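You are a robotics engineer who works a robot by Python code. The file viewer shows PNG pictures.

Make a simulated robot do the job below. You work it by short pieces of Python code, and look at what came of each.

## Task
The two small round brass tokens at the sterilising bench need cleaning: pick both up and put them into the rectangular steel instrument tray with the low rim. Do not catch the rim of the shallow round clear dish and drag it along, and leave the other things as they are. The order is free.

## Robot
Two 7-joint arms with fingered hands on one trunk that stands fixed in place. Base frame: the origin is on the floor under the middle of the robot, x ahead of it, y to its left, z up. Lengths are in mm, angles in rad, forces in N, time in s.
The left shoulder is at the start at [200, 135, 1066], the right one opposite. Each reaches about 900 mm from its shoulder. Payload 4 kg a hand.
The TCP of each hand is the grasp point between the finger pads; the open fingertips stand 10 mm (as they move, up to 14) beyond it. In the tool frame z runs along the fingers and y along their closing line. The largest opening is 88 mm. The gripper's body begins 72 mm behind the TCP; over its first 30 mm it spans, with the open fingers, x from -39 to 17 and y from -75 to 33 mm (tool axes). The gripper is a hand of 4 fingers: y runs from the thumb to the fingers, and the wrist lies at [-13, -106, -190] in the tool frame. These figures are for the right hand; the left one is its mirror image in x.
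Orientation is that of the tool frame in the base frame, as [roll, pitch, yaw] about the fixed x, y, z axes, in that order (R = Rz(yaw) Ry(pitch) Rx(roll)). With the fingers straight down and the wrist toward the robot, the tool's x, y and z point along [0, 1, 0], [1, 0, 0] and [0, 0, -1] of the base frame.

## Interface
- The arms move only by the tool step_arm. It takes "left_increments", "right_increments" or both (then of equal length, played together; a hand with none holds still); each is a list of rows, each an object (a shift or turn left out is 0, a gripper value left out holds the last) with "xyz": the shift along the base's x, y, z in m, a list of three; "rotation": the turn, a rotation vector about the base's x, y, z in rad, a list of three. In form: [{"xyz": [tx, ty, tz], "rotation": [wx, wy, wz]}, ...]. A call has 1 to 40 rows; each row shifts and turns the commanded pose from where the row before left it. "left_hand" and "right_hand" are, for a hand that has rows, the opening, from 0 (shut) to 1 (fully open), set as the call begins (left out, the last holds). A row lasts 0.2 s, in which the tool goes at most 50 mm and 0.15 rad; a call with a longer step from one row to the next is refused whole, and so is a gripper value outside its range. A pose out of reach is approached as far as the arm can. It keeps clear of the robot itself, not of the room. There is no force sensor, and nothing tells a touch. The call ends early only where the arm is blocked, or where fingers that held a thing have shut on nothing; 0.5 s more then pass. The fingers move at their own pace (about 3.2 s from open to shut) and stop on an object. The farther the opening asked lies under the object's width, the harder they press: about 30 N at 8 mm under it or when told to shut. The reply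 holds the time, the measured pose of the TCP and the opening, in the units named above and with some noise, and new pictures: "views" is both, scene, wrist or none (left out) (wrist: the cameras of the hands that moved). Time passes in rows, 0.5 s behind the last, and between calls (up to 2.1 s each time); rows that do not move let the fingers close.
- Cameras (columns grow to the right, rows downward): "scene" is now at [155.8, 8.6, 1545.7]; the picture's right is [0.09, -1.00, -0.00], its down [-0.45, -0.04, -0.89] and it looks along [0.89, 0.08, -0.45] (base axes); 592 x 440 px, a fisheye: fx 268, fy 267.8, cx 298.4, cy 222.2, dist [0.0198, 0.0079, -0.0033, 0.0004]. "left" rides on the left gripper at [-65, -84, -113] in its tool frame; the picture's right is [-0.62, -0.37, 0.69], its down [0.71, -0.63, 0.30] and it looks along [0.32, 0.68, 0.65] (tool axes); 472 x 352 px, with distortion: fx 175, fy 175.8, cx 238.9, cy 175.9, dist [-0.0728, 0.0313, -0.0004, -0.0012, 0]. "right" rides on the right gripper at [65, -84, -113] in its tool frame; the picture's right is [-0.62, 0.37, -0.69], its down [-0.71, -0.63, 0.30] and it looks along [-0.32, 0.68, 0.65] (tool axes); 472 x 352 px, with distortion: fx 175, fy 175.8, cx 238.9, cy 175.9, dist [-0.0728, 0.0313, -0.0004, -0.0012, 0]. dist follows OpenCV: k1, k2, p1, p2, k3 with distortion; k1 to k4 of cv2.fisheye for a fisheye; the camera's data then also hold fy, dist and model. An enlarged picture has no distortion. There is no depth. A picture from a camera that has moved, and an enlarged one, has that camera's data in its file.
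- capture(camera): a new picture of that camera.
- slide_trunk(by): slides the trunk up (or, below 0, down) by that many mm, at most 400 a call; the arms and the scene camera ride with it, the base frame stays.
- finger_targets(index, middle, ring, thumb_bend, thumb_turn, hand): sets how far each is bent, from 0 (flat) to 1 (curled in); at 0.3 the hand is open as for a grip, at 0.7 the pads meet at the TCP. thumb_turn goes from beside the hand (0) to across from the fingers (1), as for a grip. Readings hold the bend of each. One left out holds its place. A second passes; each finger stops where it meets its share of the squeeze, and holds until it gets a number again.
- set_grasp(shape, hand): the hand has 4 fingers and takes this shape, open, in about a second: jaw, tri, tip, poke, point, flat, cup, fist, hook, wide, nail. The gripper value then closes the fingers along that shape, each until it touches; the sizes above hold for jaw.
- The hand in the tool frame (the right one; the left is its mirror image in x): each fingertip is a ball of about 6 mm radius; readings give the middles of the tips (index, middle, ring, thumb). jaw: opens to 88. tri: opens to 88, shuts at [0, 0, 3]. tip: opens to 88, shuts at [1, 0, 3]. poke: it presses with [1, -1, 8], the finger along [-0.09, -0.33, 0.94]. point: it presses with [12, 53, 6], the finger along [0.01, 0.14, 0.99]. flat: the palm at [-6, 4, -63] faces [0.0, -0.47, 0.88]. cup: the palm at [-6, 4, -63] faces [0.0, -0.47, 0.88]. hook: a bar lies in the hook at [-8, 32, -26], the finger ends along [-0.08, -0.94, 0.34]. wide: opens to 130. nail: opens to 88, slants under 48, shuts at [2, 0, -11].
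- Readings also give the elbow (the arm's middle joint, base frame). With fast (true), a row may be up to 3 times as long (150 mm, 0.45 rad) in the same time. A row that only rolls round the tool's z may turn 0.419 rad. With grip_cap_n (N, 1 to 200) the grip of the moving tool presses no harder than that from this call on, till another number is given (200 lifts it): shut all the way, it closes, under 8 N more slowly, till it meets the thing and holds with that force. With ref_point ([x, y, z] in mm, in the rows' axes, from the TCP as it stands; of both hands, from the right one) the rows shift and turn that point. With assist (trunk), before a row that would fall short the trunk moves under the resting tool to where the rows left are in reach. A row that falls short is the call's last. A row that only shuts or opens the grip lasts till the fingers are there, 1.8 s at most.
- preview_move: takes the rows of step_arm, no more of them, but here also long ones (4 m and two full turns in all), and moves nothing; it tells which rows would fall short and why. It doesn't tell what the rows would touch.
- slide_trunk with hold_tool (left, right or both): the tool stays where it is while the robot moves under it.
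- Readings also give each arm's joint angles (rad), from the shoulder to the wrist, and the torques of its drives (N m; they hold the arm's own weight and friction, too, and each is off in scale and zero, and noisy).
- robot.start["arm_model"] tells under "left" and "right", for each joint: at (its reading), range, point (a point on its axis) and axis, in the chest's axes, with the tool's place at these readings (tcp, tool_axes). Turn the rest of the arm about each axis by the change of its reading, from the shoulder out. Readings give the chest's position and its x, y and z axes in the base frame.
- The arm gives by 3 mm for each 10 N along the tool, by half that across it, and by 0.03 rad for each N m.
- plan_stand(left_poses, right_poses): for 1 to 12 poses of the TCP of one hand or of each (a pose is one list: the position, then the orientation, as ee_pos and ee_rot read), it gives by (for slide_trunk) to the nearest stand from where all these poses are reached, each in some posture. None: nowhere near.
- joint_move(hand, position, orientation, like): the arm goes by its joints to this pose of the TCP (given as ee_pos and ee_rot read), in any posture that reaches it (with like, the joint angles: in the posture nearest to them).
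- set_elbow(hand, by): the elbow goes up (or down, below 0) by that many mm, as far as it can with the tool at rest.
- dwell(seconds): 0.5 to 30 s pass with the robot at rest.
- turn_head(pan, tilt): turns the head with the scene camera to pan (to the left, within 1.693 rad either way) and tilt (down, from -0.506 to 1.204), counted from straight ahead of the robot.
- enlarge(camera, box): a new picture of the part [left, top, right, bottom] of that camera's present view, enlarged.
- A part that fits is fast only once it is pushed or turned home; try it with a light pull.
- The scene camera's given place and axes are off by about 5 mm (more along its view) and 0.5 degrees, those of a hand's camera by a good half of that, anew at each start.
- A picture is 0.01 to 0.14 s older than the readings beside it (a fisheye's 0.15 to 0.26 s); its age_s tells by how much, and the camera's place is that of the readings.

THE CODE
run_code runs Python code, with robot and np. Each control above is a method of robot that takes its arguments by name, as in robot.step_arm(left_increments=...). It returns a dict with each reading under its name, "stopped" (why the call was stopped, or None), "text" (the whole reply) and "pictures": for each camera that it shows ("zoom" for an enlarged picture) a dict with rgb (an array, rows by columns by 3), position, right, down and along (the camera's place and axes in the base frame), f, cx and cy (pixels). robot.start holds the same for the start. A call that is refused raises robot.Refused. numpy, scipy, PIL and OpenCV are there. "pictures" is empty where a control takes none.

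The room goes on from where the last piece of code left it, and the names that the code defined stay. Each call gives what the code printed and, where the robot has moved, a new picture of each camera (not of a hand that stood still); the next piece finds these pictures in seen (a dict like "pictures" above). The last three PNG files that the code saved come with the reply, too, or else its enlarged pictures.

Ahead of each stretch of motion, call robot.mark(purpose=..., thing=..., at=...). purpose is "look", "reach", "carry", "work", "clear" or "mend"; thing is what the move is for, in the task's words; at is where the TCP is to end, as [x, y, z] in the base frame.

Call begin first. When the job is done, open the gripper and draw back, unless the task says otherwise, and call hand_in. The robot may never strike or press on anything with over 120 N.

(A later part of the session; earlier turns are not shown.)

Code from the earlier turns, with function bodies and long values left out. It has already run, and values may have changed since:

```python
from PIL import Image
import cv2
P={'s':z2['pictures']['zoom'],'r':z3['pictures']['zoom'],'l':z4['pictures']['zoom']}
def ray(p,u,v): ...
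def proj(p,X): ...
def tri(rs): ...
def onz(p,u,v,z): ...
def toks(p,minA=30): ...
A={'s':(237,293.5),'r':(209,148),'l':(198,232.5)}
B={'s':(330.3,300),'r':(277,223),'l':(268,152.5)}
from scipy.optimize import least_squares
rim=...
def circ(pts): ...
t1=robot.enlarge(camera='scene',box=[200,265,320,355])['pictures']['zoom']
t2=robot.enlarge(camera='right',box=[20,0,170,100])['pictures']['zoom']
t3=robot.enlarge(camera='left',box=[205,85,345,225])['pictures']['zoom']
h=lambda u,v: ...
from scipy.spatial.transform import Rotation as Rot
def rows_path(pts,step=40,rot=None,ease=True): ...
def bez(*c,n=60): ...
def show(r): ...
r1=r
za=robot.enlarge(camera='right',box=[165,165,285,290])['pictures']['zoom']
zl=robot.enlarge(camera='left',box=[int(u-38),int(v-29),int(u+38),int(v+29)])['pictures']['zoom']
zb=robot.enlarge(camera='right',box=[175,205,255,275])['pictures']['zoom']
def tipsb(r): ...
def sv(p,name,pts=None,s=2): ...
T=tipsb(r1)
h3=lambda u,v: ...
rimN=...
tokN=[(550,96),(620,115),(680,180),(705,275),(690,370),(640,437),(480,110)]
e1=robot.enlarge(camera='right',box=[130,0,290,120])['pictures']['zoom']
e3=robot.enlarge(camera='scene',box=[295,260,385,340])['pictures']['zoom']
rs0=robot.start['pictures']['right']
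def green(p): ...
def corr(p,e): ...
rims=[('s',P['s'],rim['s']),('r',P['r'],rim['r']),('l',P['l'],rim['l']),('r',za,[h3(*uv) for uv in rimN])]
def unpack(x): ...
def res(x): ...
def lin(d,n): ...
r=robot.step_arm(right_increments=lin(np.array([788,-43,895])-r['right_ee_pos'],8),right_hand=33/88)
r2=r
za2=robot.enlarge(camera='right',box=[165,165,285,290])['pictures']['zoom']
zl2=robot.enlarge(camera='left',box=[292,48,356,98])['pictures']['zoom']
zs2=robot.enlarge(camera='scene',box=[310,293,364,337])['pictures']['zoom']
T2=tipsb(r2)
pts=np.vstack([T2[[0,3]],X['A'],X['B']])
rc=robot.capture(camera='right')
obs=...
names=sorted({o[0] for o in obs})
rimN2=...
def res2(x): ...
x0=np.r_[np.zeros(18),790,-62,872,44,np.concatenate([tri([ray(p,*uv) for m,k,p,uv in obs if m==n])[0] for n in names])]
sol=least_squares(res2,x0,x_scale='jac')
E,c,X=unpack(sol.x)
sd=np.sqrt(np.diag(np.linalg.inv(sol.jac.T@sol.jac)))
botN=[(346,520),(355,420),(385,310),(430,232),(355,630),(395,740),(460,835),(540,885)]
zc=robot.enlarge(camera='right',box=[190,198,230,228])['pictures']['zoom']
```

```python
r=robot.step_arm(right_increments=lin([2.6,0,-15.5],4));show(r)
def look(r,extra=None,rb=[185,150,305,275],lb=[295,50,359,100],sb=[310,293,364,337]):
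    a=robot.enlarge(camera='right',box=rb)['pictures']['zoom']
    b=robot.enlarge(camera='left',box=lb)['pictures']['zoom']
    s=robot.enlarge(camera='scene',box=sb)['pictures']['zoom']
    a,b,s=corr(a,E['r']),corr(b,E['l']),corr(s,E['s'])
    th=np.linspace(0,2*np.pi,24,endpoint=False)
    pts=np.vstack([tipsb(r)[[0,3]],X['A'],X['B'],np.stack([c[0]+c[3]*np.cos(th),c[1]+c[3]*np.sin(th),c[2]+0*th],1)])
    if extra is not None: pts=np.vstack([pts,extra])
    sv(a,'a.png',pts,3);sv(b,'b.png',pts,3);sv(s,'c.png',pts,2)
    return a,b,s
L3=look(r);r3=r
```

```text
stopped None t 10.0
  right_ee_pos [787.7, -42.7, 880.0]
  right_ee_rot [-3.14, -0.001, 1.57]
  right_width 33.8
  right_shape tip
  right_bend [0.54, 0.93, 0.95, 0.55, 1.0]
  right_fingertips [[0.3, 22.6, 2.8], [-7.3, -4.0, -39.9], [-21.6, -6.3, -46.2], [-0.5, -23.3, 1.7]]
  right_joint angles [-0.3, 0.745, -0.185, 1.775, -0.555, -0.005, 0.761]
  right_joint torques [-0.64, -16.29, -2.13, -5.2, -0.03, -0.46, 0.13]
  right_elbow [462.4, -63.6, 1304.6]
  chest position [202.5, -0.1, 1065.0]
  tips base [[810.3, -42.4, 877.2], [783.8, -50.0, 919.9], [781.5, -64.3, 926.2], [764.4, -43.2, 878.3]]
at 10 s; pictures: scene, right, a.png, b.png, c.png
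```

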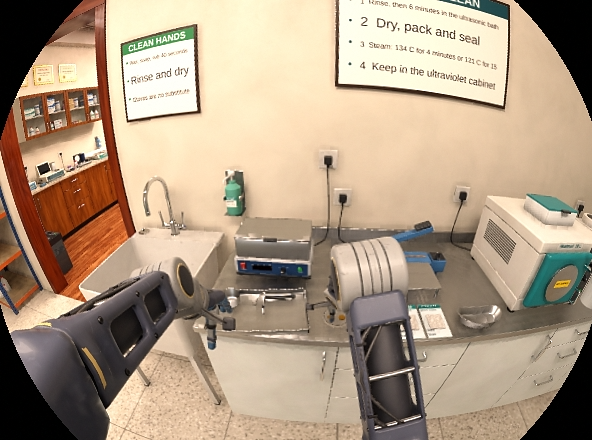

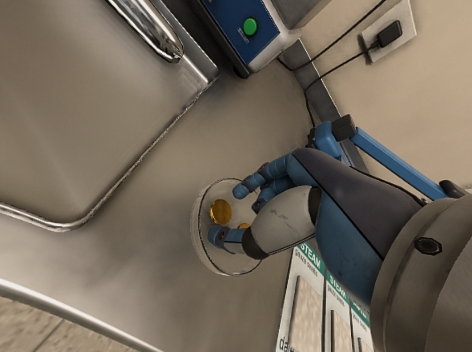

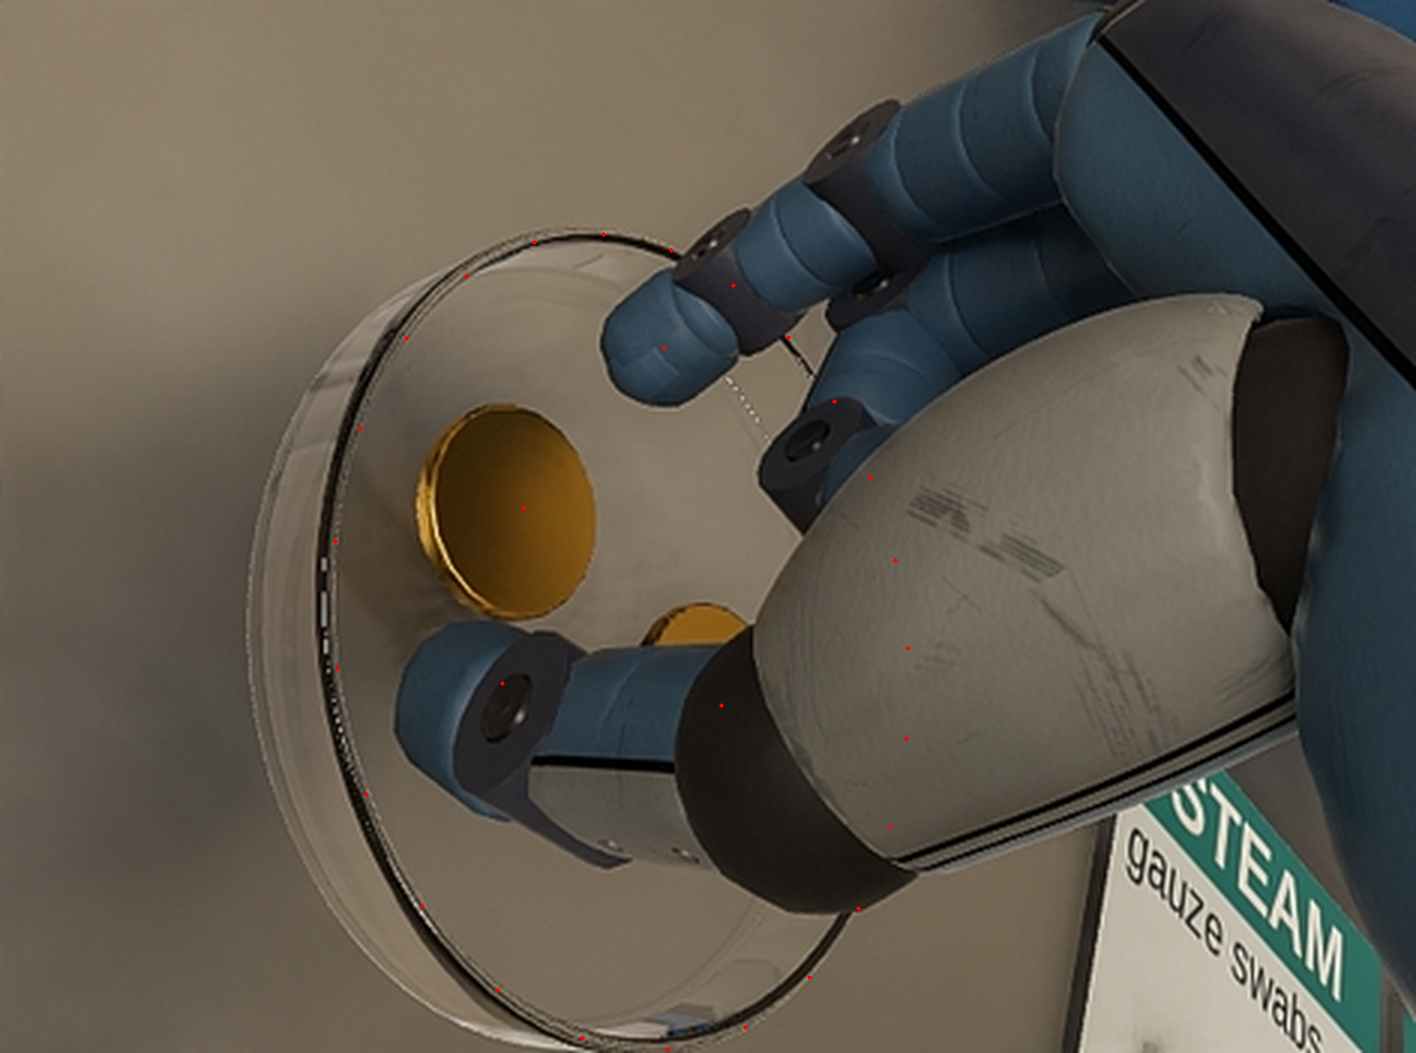

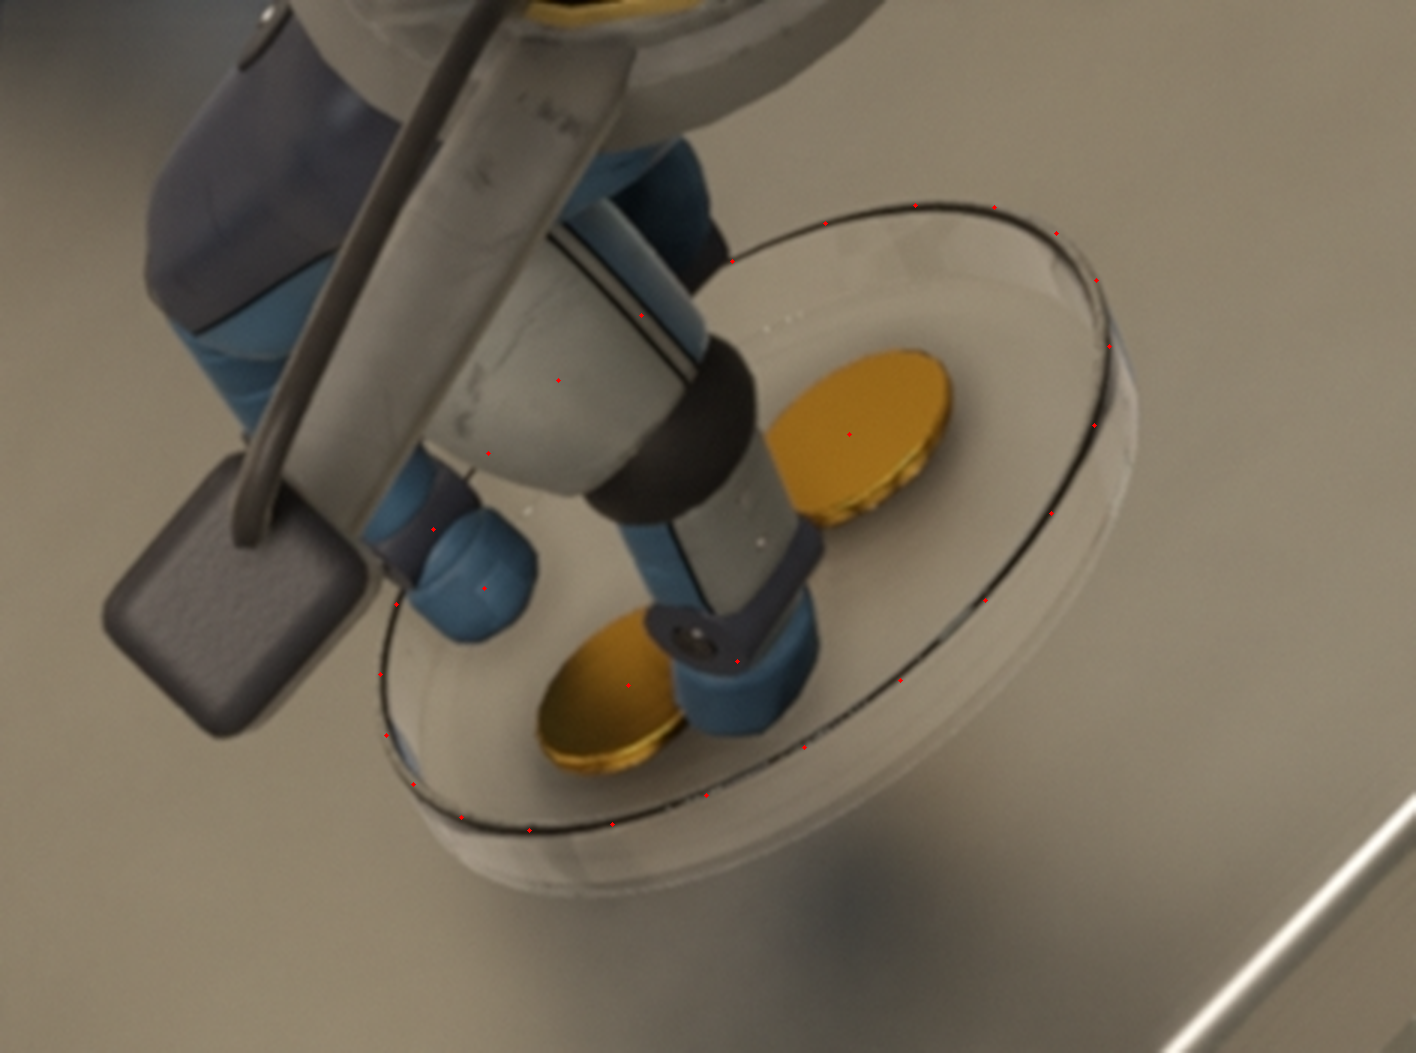

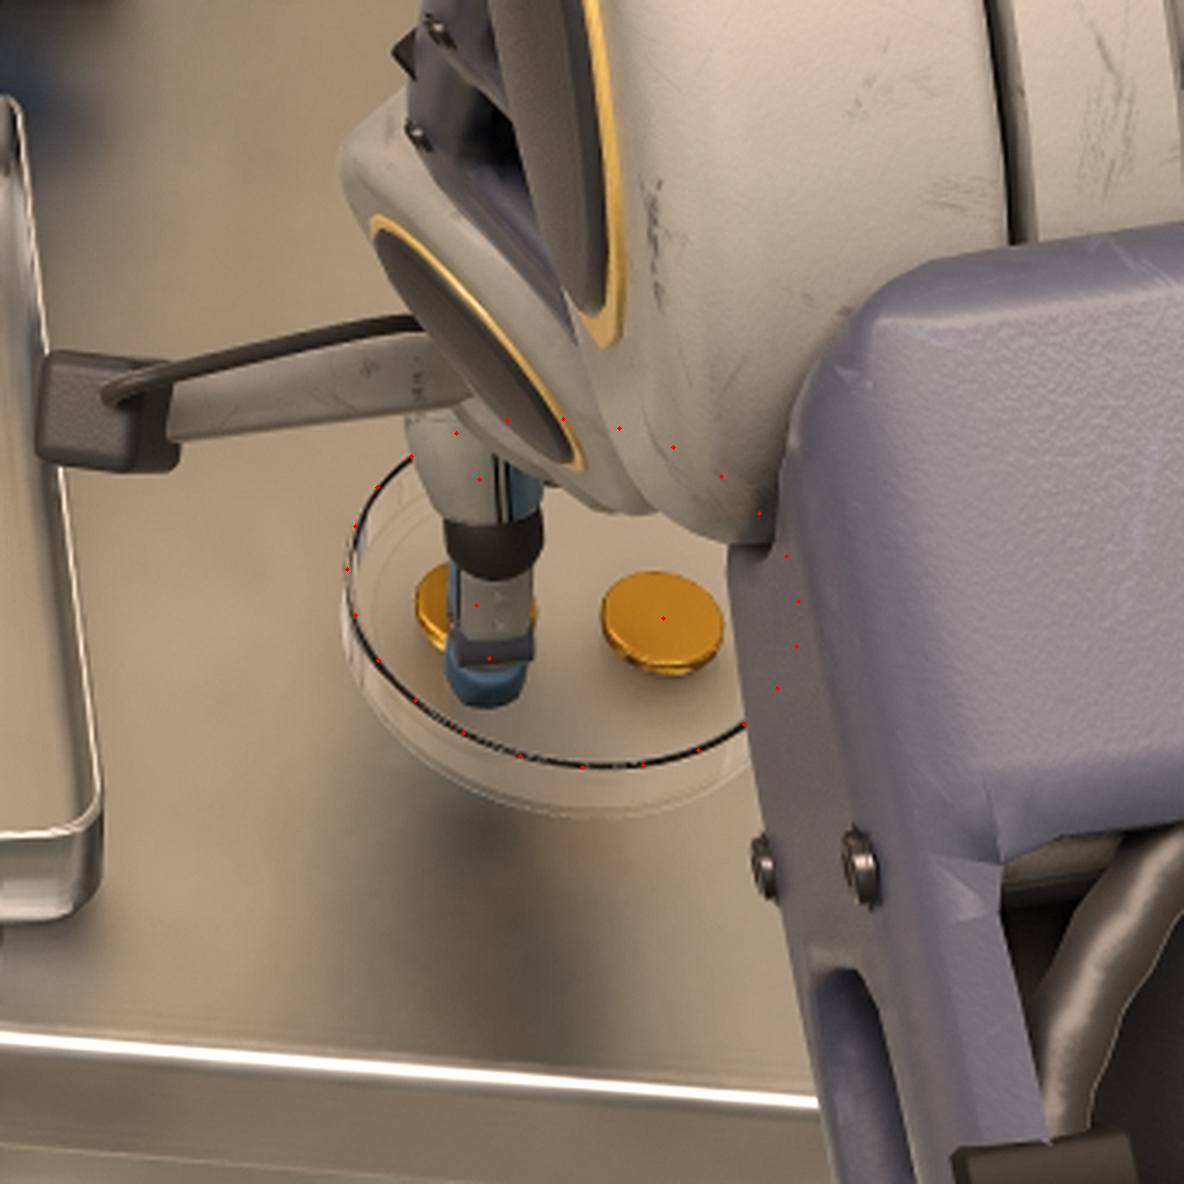

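```python
def brief(r): print(r['stopped'],r['clock'],r['right_ee_pos'],r['right_ee_rot'],r['right_width'],r['right_joint torques'],np.array(r['right_fingertips'])[[0,3]].tolist())
r=robot.step_arm(right_increments=lin([0.3,0.7,-8],4));brief(r)
L4=look(r);r4=r
```

```text
None 11.2 [788.6, -41.4, 874.6] [3.141, -0.001, 1.568] 34.0 [-0.98, -14.94, -1.88, -4.26, -0.07, -0.37, 0.08] [[0.3, 22.6, 2.8], [-0.5, -23.3, 1.7]]
at 11 s; pictures: scene, right, a.png, b.png, c.png
```

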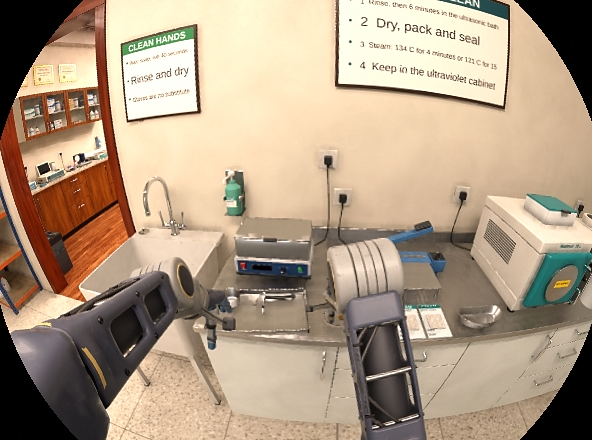

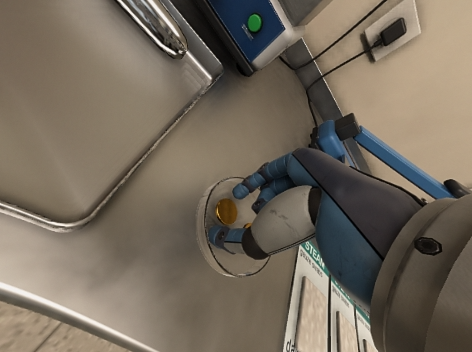

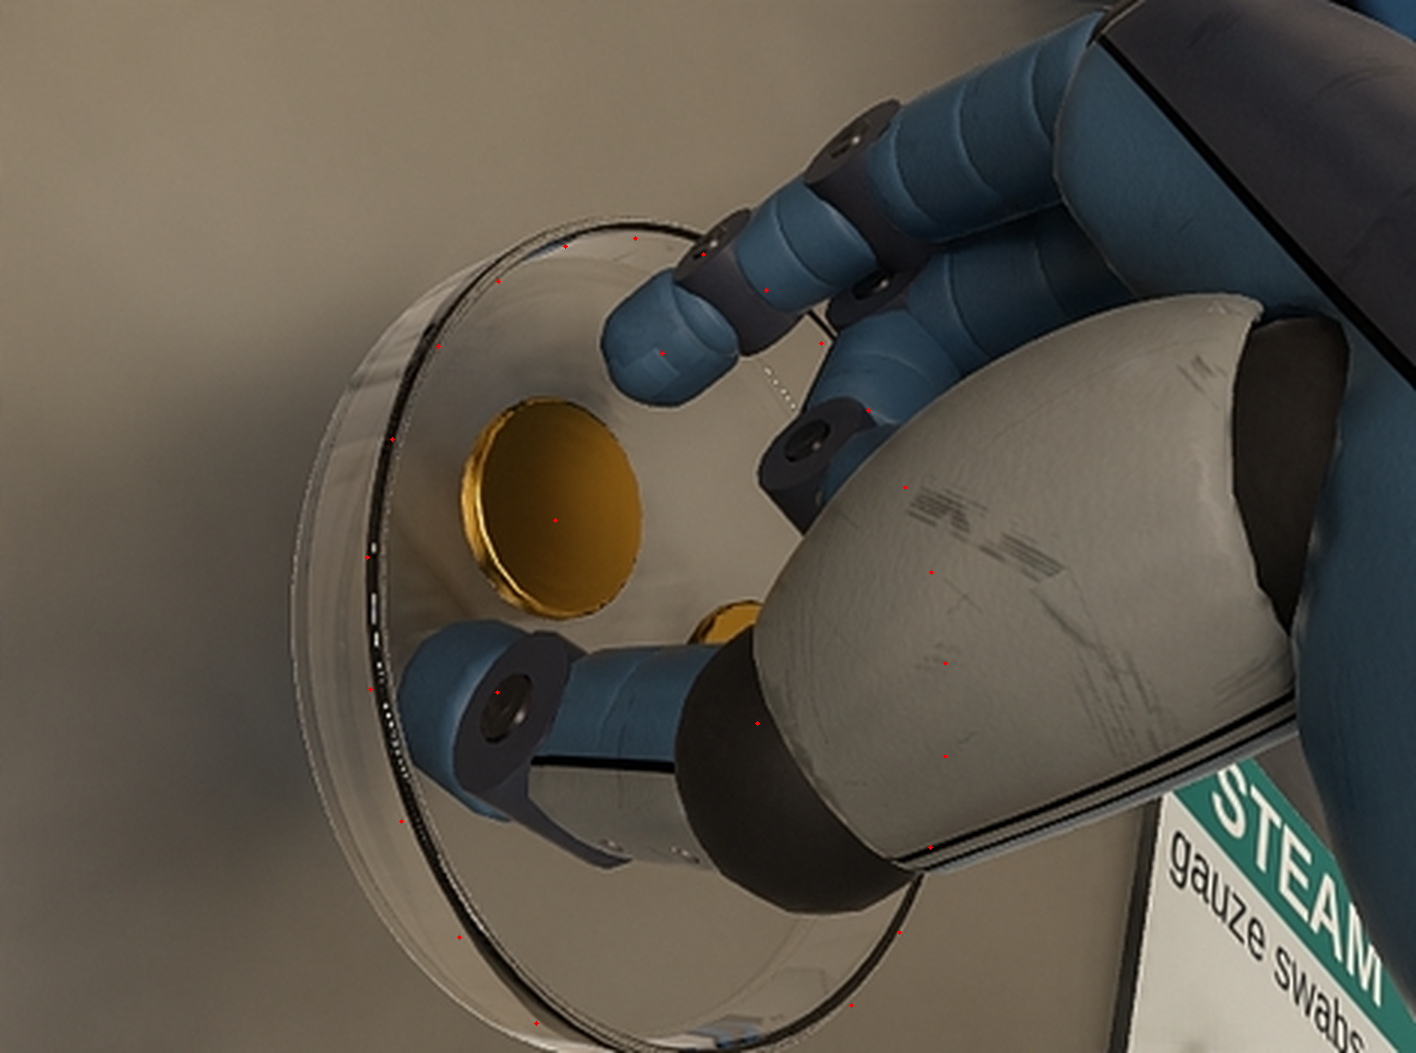

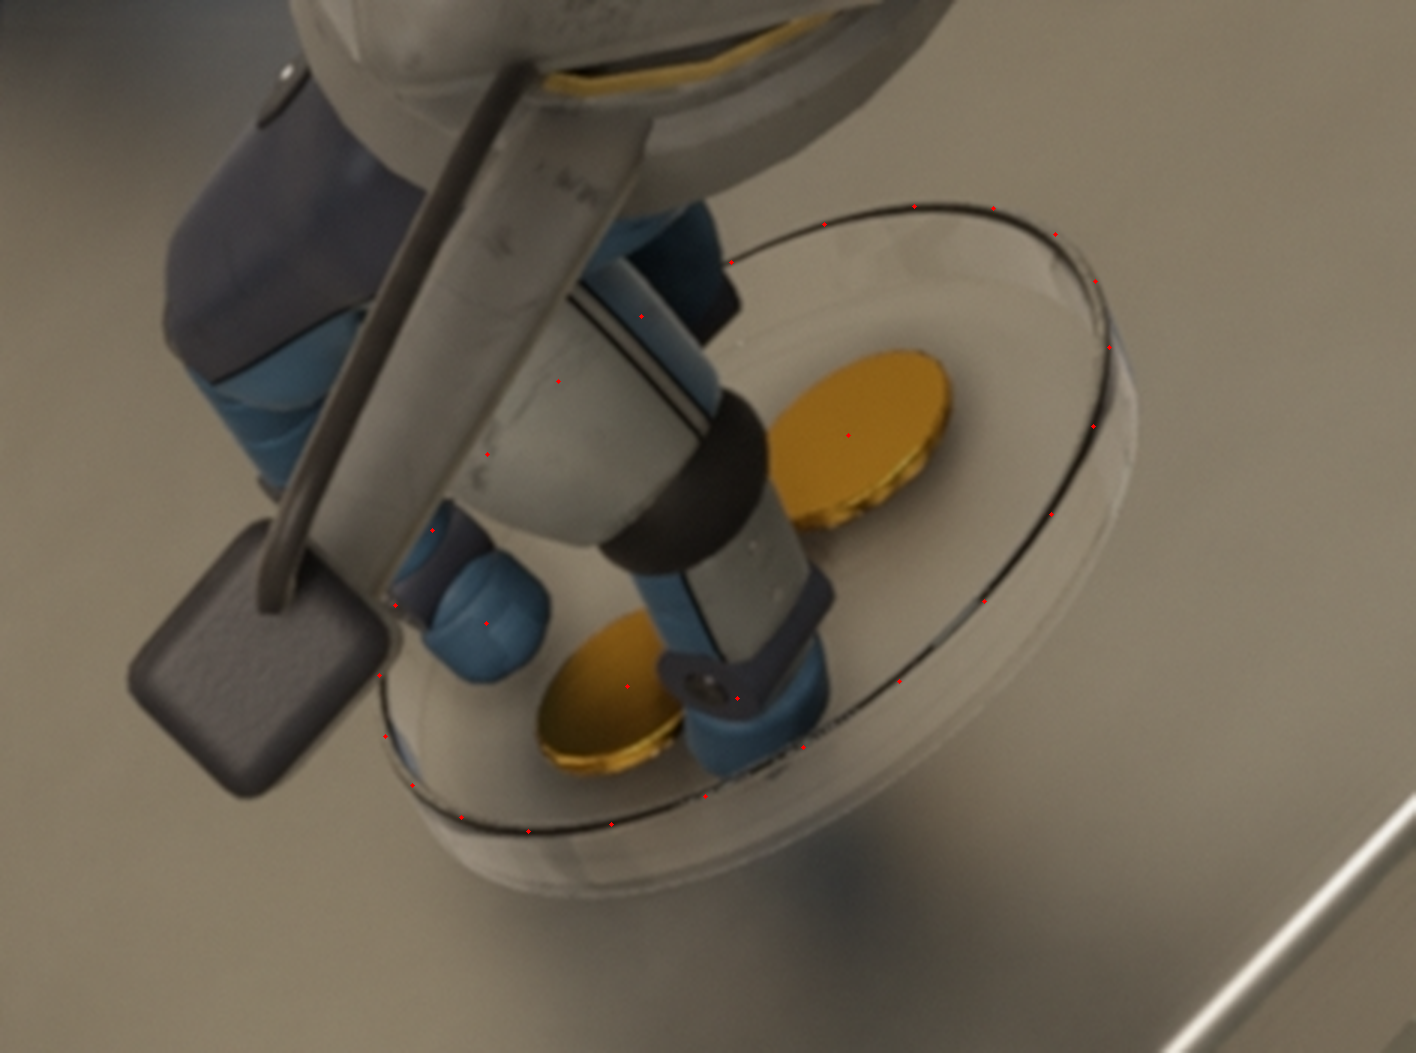

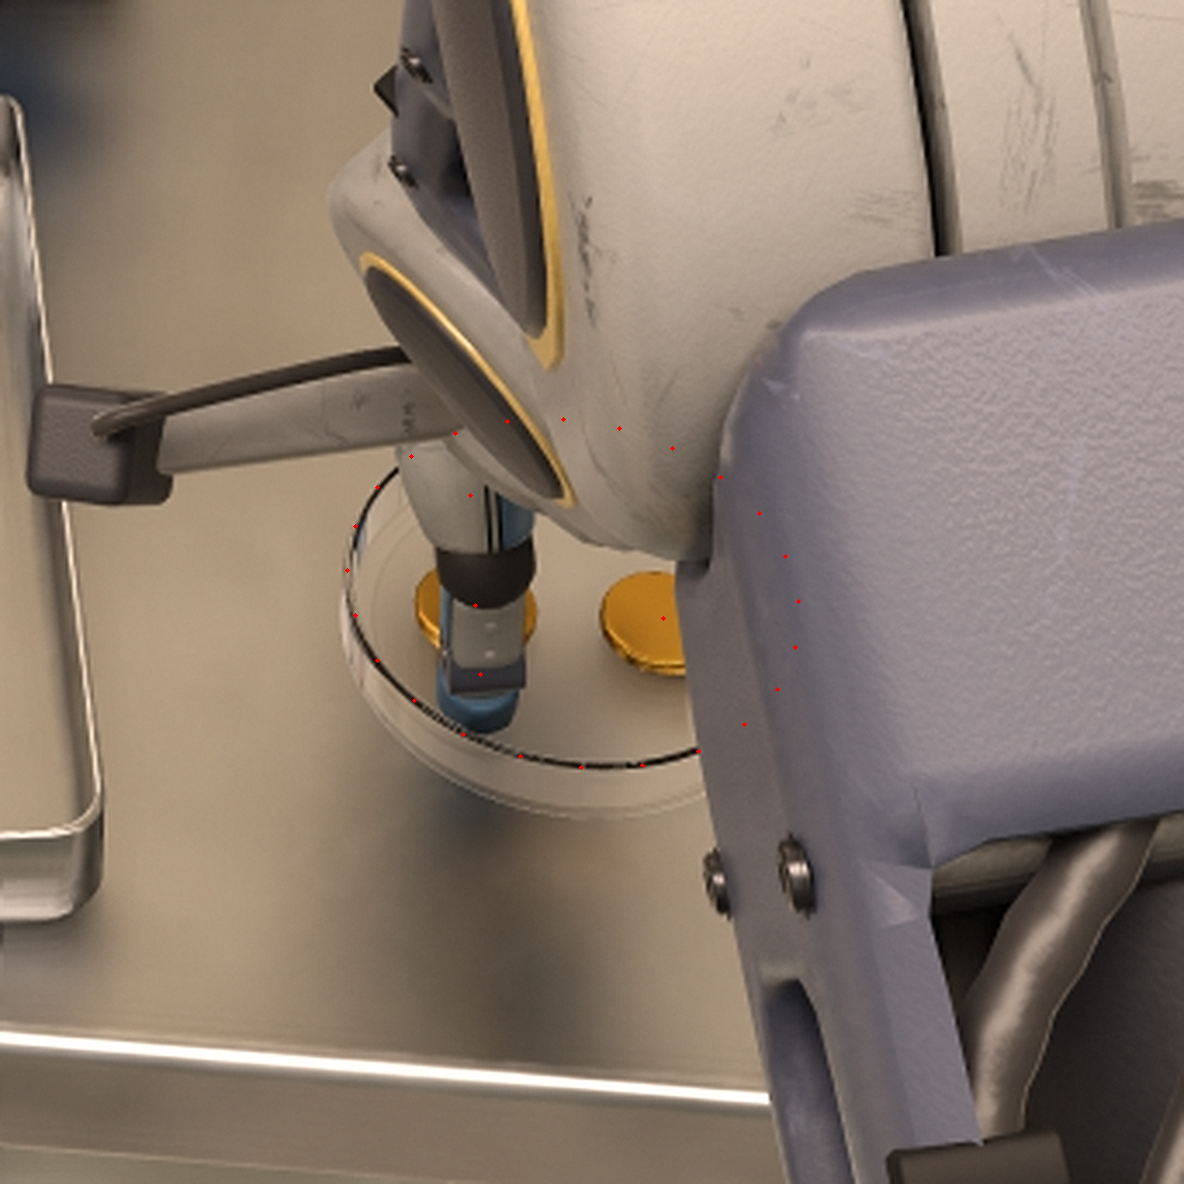

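```python
r=robot.step_arm(right_increments=[{'xyz':[0,0,0]}],right_hand=0,grip_cap_n=5);brief(r);print(r['text'][:300])
L5=look(r);r5=r
```

```text
None 12.9 [788.9, -41.1, 875.0] [3.141, -0.001, 1.57] 16.0 [-0.75, -14.41, -2.01, -3.66, -0.09, -0.11, 0.05] [[1.4, 9.2, 1.2], [0.6, -12.2, 0.7]]
clock: 12.9
left_ee_pos: [493.4, 199.9, 1125.7]
left_ee_rot: [-3.141, 0.001, 1.571]
left_width: 87.9
left_shape: jaw
left_bend: [0.3, 0.3, 0.3, 0.3, 0.97]
left_fingertips: [[-4.1, 49.0, 2.4], [9.4, 49.5, 2.1], [23.0, 49.5, 0.3], [0.0, -50.8, 0.9]]
left_joint angles: [0.033, -0.417, -0.257, 2.386, 0.
at 13 s; pictures: scene, right, a.png, b.png, c.png
```

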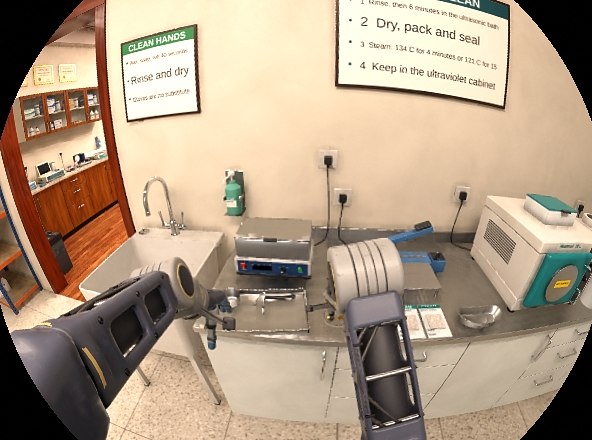

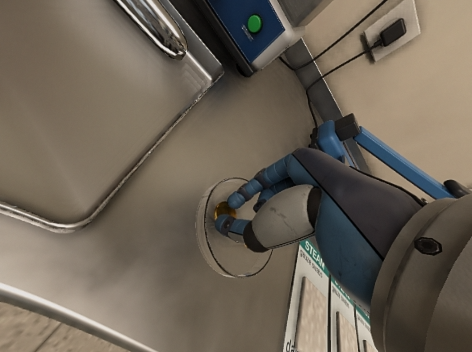

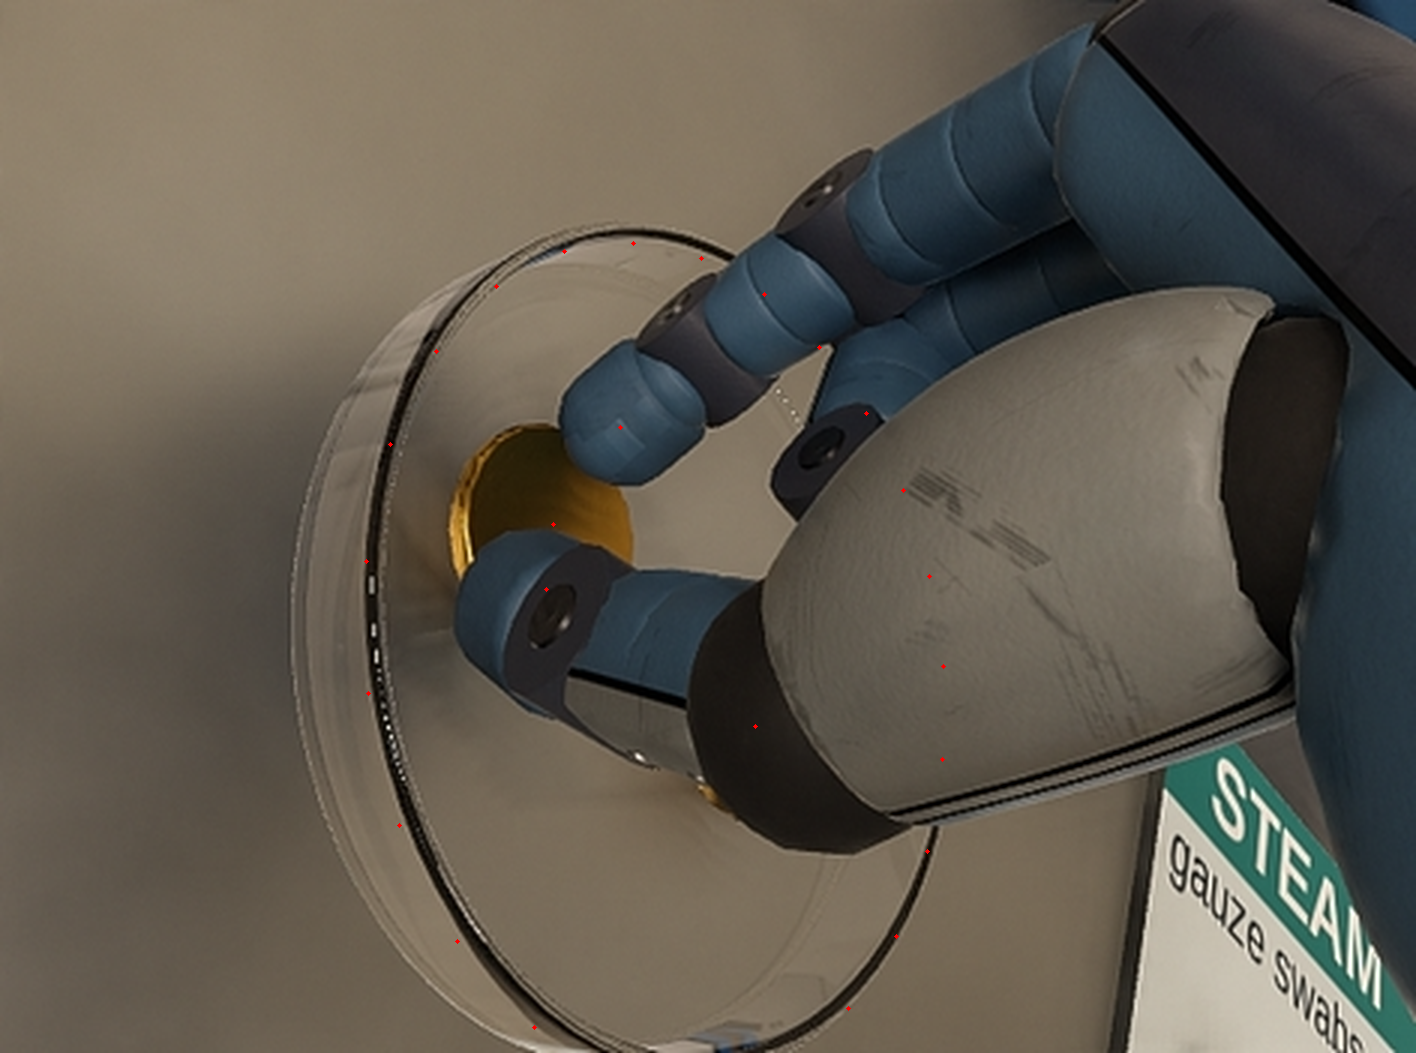

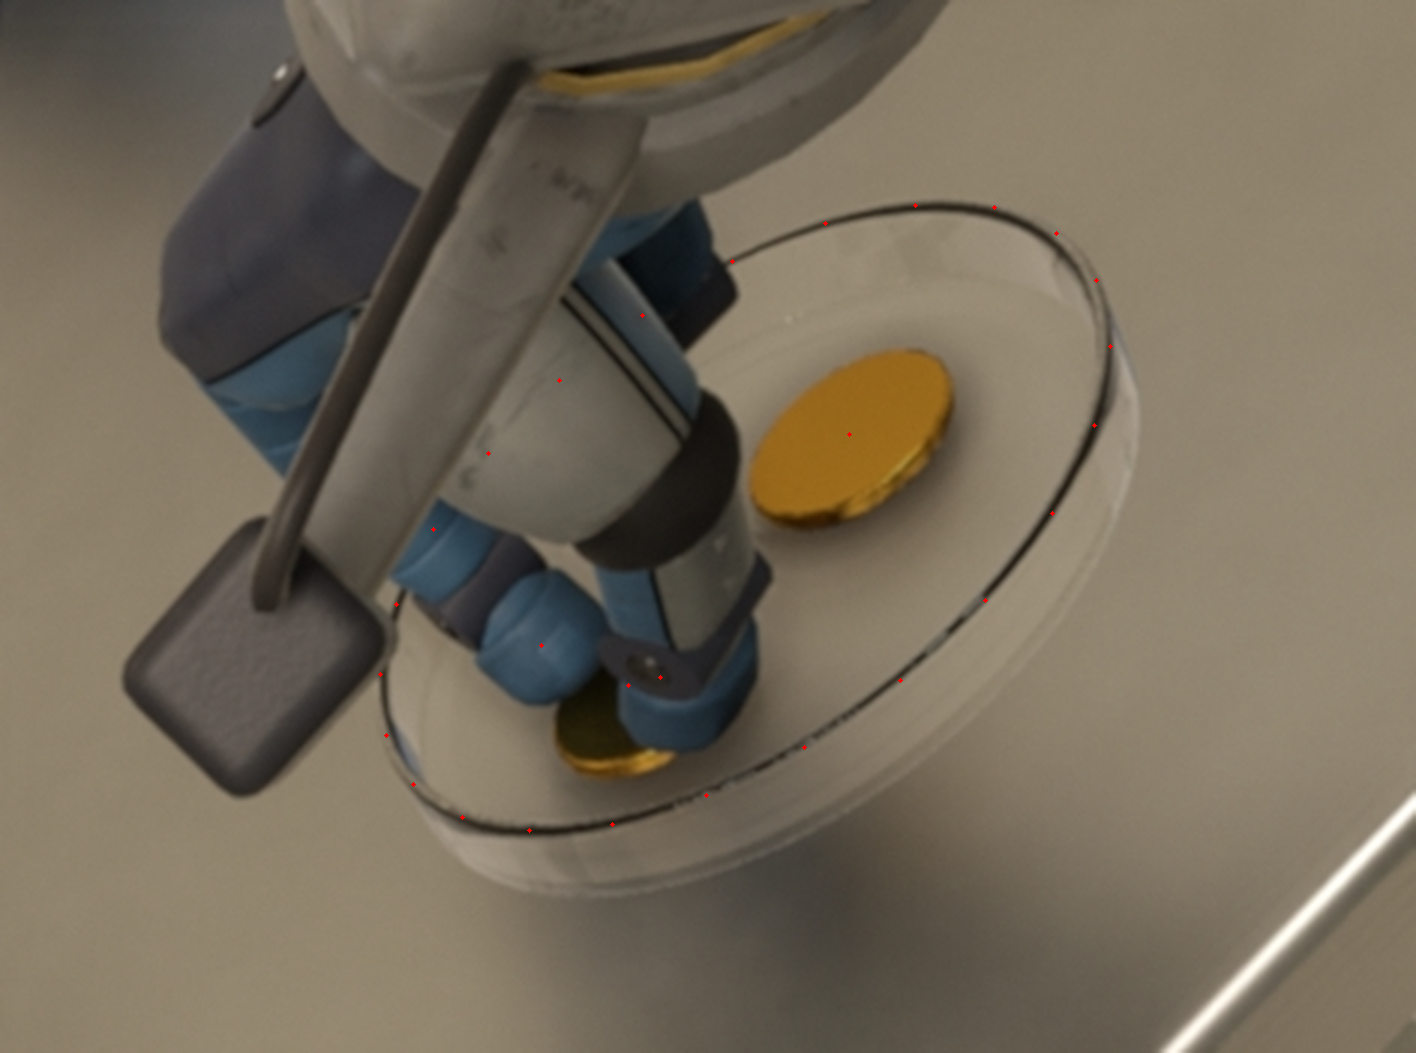

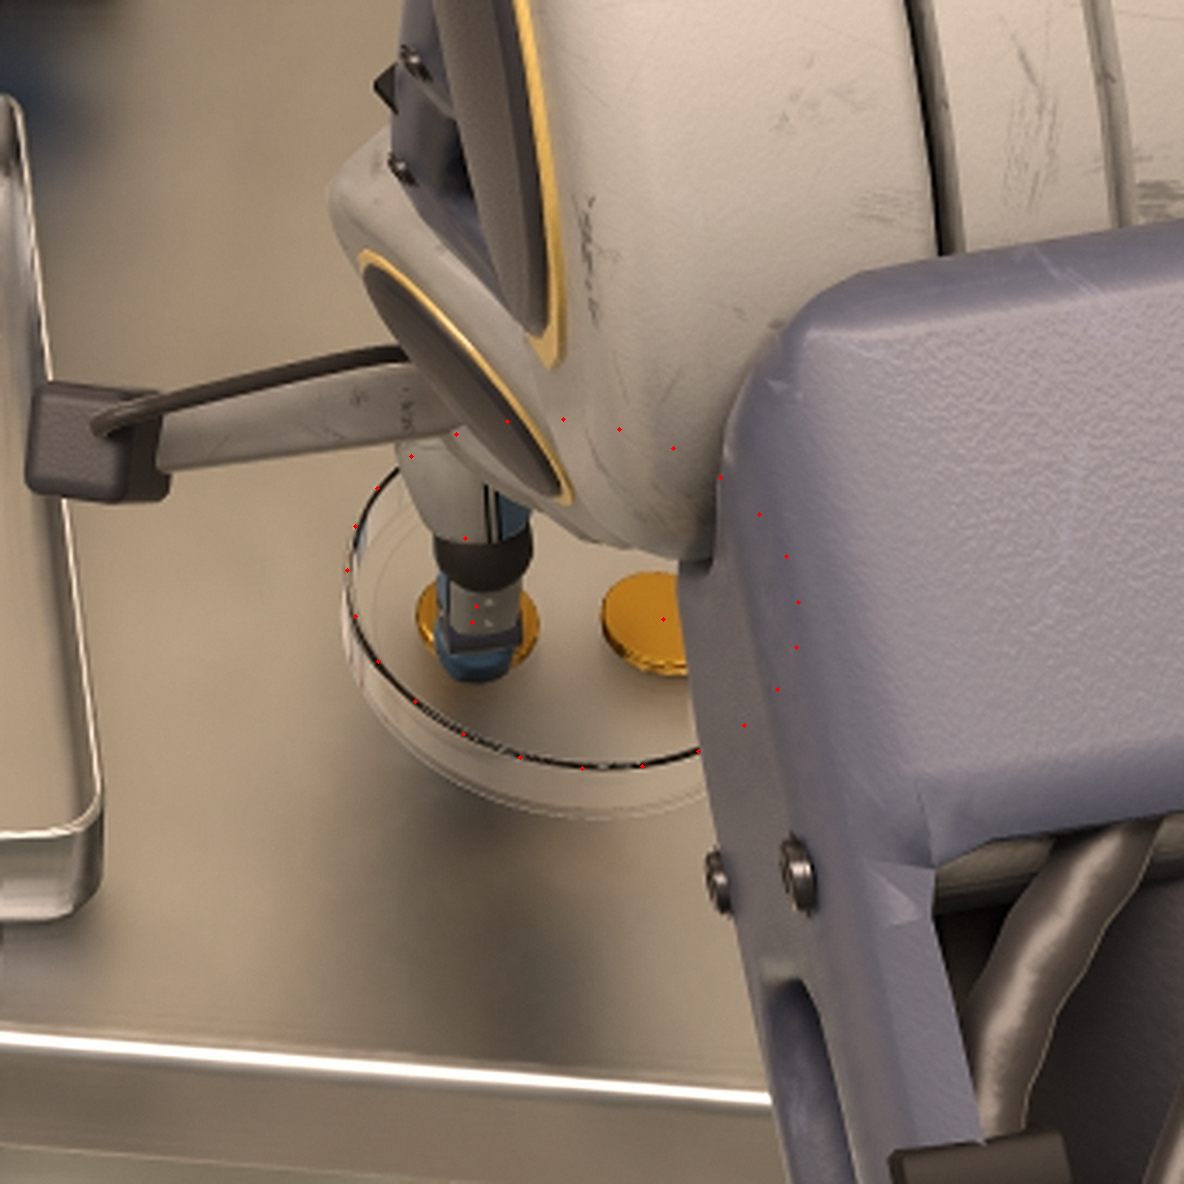

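```python
def ortho(p,cen,z,half=18,s=25):
    g=np.arange(-half*s,half*s)/s
    Y,Xx=np.meshgrid(cen[1]-g,cen[0]-g)
    uv=proj(p,np.stack([Xx.ravel(),Y.ravel(),np.full(Xx.size,z)],1)).astype(np.float32)
    return cv2.remap(p['rgb'],uv[:,0].reshape(Xx.shape),uv[:,1].reshape(Xx.shape),cv2.INTER_CUBIC)
ims=[ortho(corr(zc,E['r']),X['A'],867),ortho(corr(P['r'],E['r']),X['A'],867),ortho(corr(P['s'],E['s']),X['A'],867),ortho(L5[1],X['B'],867)]
Image.fromarray(np.vstack([np.hstack(ims[:2]),np.hstack(ims[2:])])).resize((1350,1350),Image.LANCZOS).save('a.png')
for im,p in zip(ims,(zc,P['r'],P['s'],L5[1])):
    hsv=cv2.cvtColor(im,cv2.COLOR_RGB2HSV);m=(hsv[...,1]>135).astype(np.uint8)
    n,l,s,cc=cv2.connectedComponentsWithStats(m);i=1+np.argmax(s[1:,4]);vv,uu=np.nonzero(l==i)
    xy=-np.stack([vv,uu],1)/25
    d=X['A']-p['position'];tn=np.hypot(d[0],d[1])/-d[2];e=d[:2]/np.hypot(d[0],d[1])
    al=np.ptp(xy@e);ac=np.ptp(xy@[-e[1],e[0]]);print(round(al,2),round(ac,2),'tan',round(tn,2),'t',round((al-ac)/tn,2))
d=np.abs(L3[0]['rgb'].astype(int)-L4[0]['rgb']).sum(2).clip(0,80)*3
Image.fromarray(d.astype(np.uint8)).resize((1416,1053)).save('b.png')
def ony(p,u,v,y):
    o,d=ray(p,u,v);return o+d*(y-o[1])/d[1]
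for y in (-34,-35,-36):
    print(y,'nail ipin',ony(corr(za,E['r']),*h3(953,66),y)-r1['right_ee_pos'],'tip ipin',ony(corr(za2,E['r']),*h3(877,121),y)-r2['right_ee_pos'],'nail tpin',ony(corr(zb,E['r']),*h3(750,697),y)-r1['right_ee_pos'],'tip tpin',ony(corr(za2,E['r']),*h3(677,580),y)-r2['right_ee_pos'])
zd=robot.enlarge(camera='right',box=[205,188,255,236])['pictures']['zoom'];sv(zd,'c.png',None,3)
```

```text
25.49 23.83 tan 0.74 t 2.23
26.38 23.85 tan 1.01 t 2.5
26.79 23.92 tan 0.93 t 3.08
26.58 23.56 tan 1.12 t 2.7
-34 nail ipin [30.038  8.8   20.238] tip ipin [26.893  8.7   10.574] nail tpin [-46.34    8.8    22.903] tip tpin [-33.161   8.7    17.143]
-35 nail ipin [32.022  7.8   18.622] tip ipin [28.791  7.7    8.792] nail tpin [-45.7     7.8    21.334] tip tpin [-32.306   7.7    15.476]
-36 nail ipin [34.006  6.8   17.007] tip ipin [30.689  6.7    7.01 ] nail tpin [-45.059   6.8    19.765] tip tpin [-31.452   6.7    13.808]
at 13 s; pictures: a.png, b.png, c.png
```

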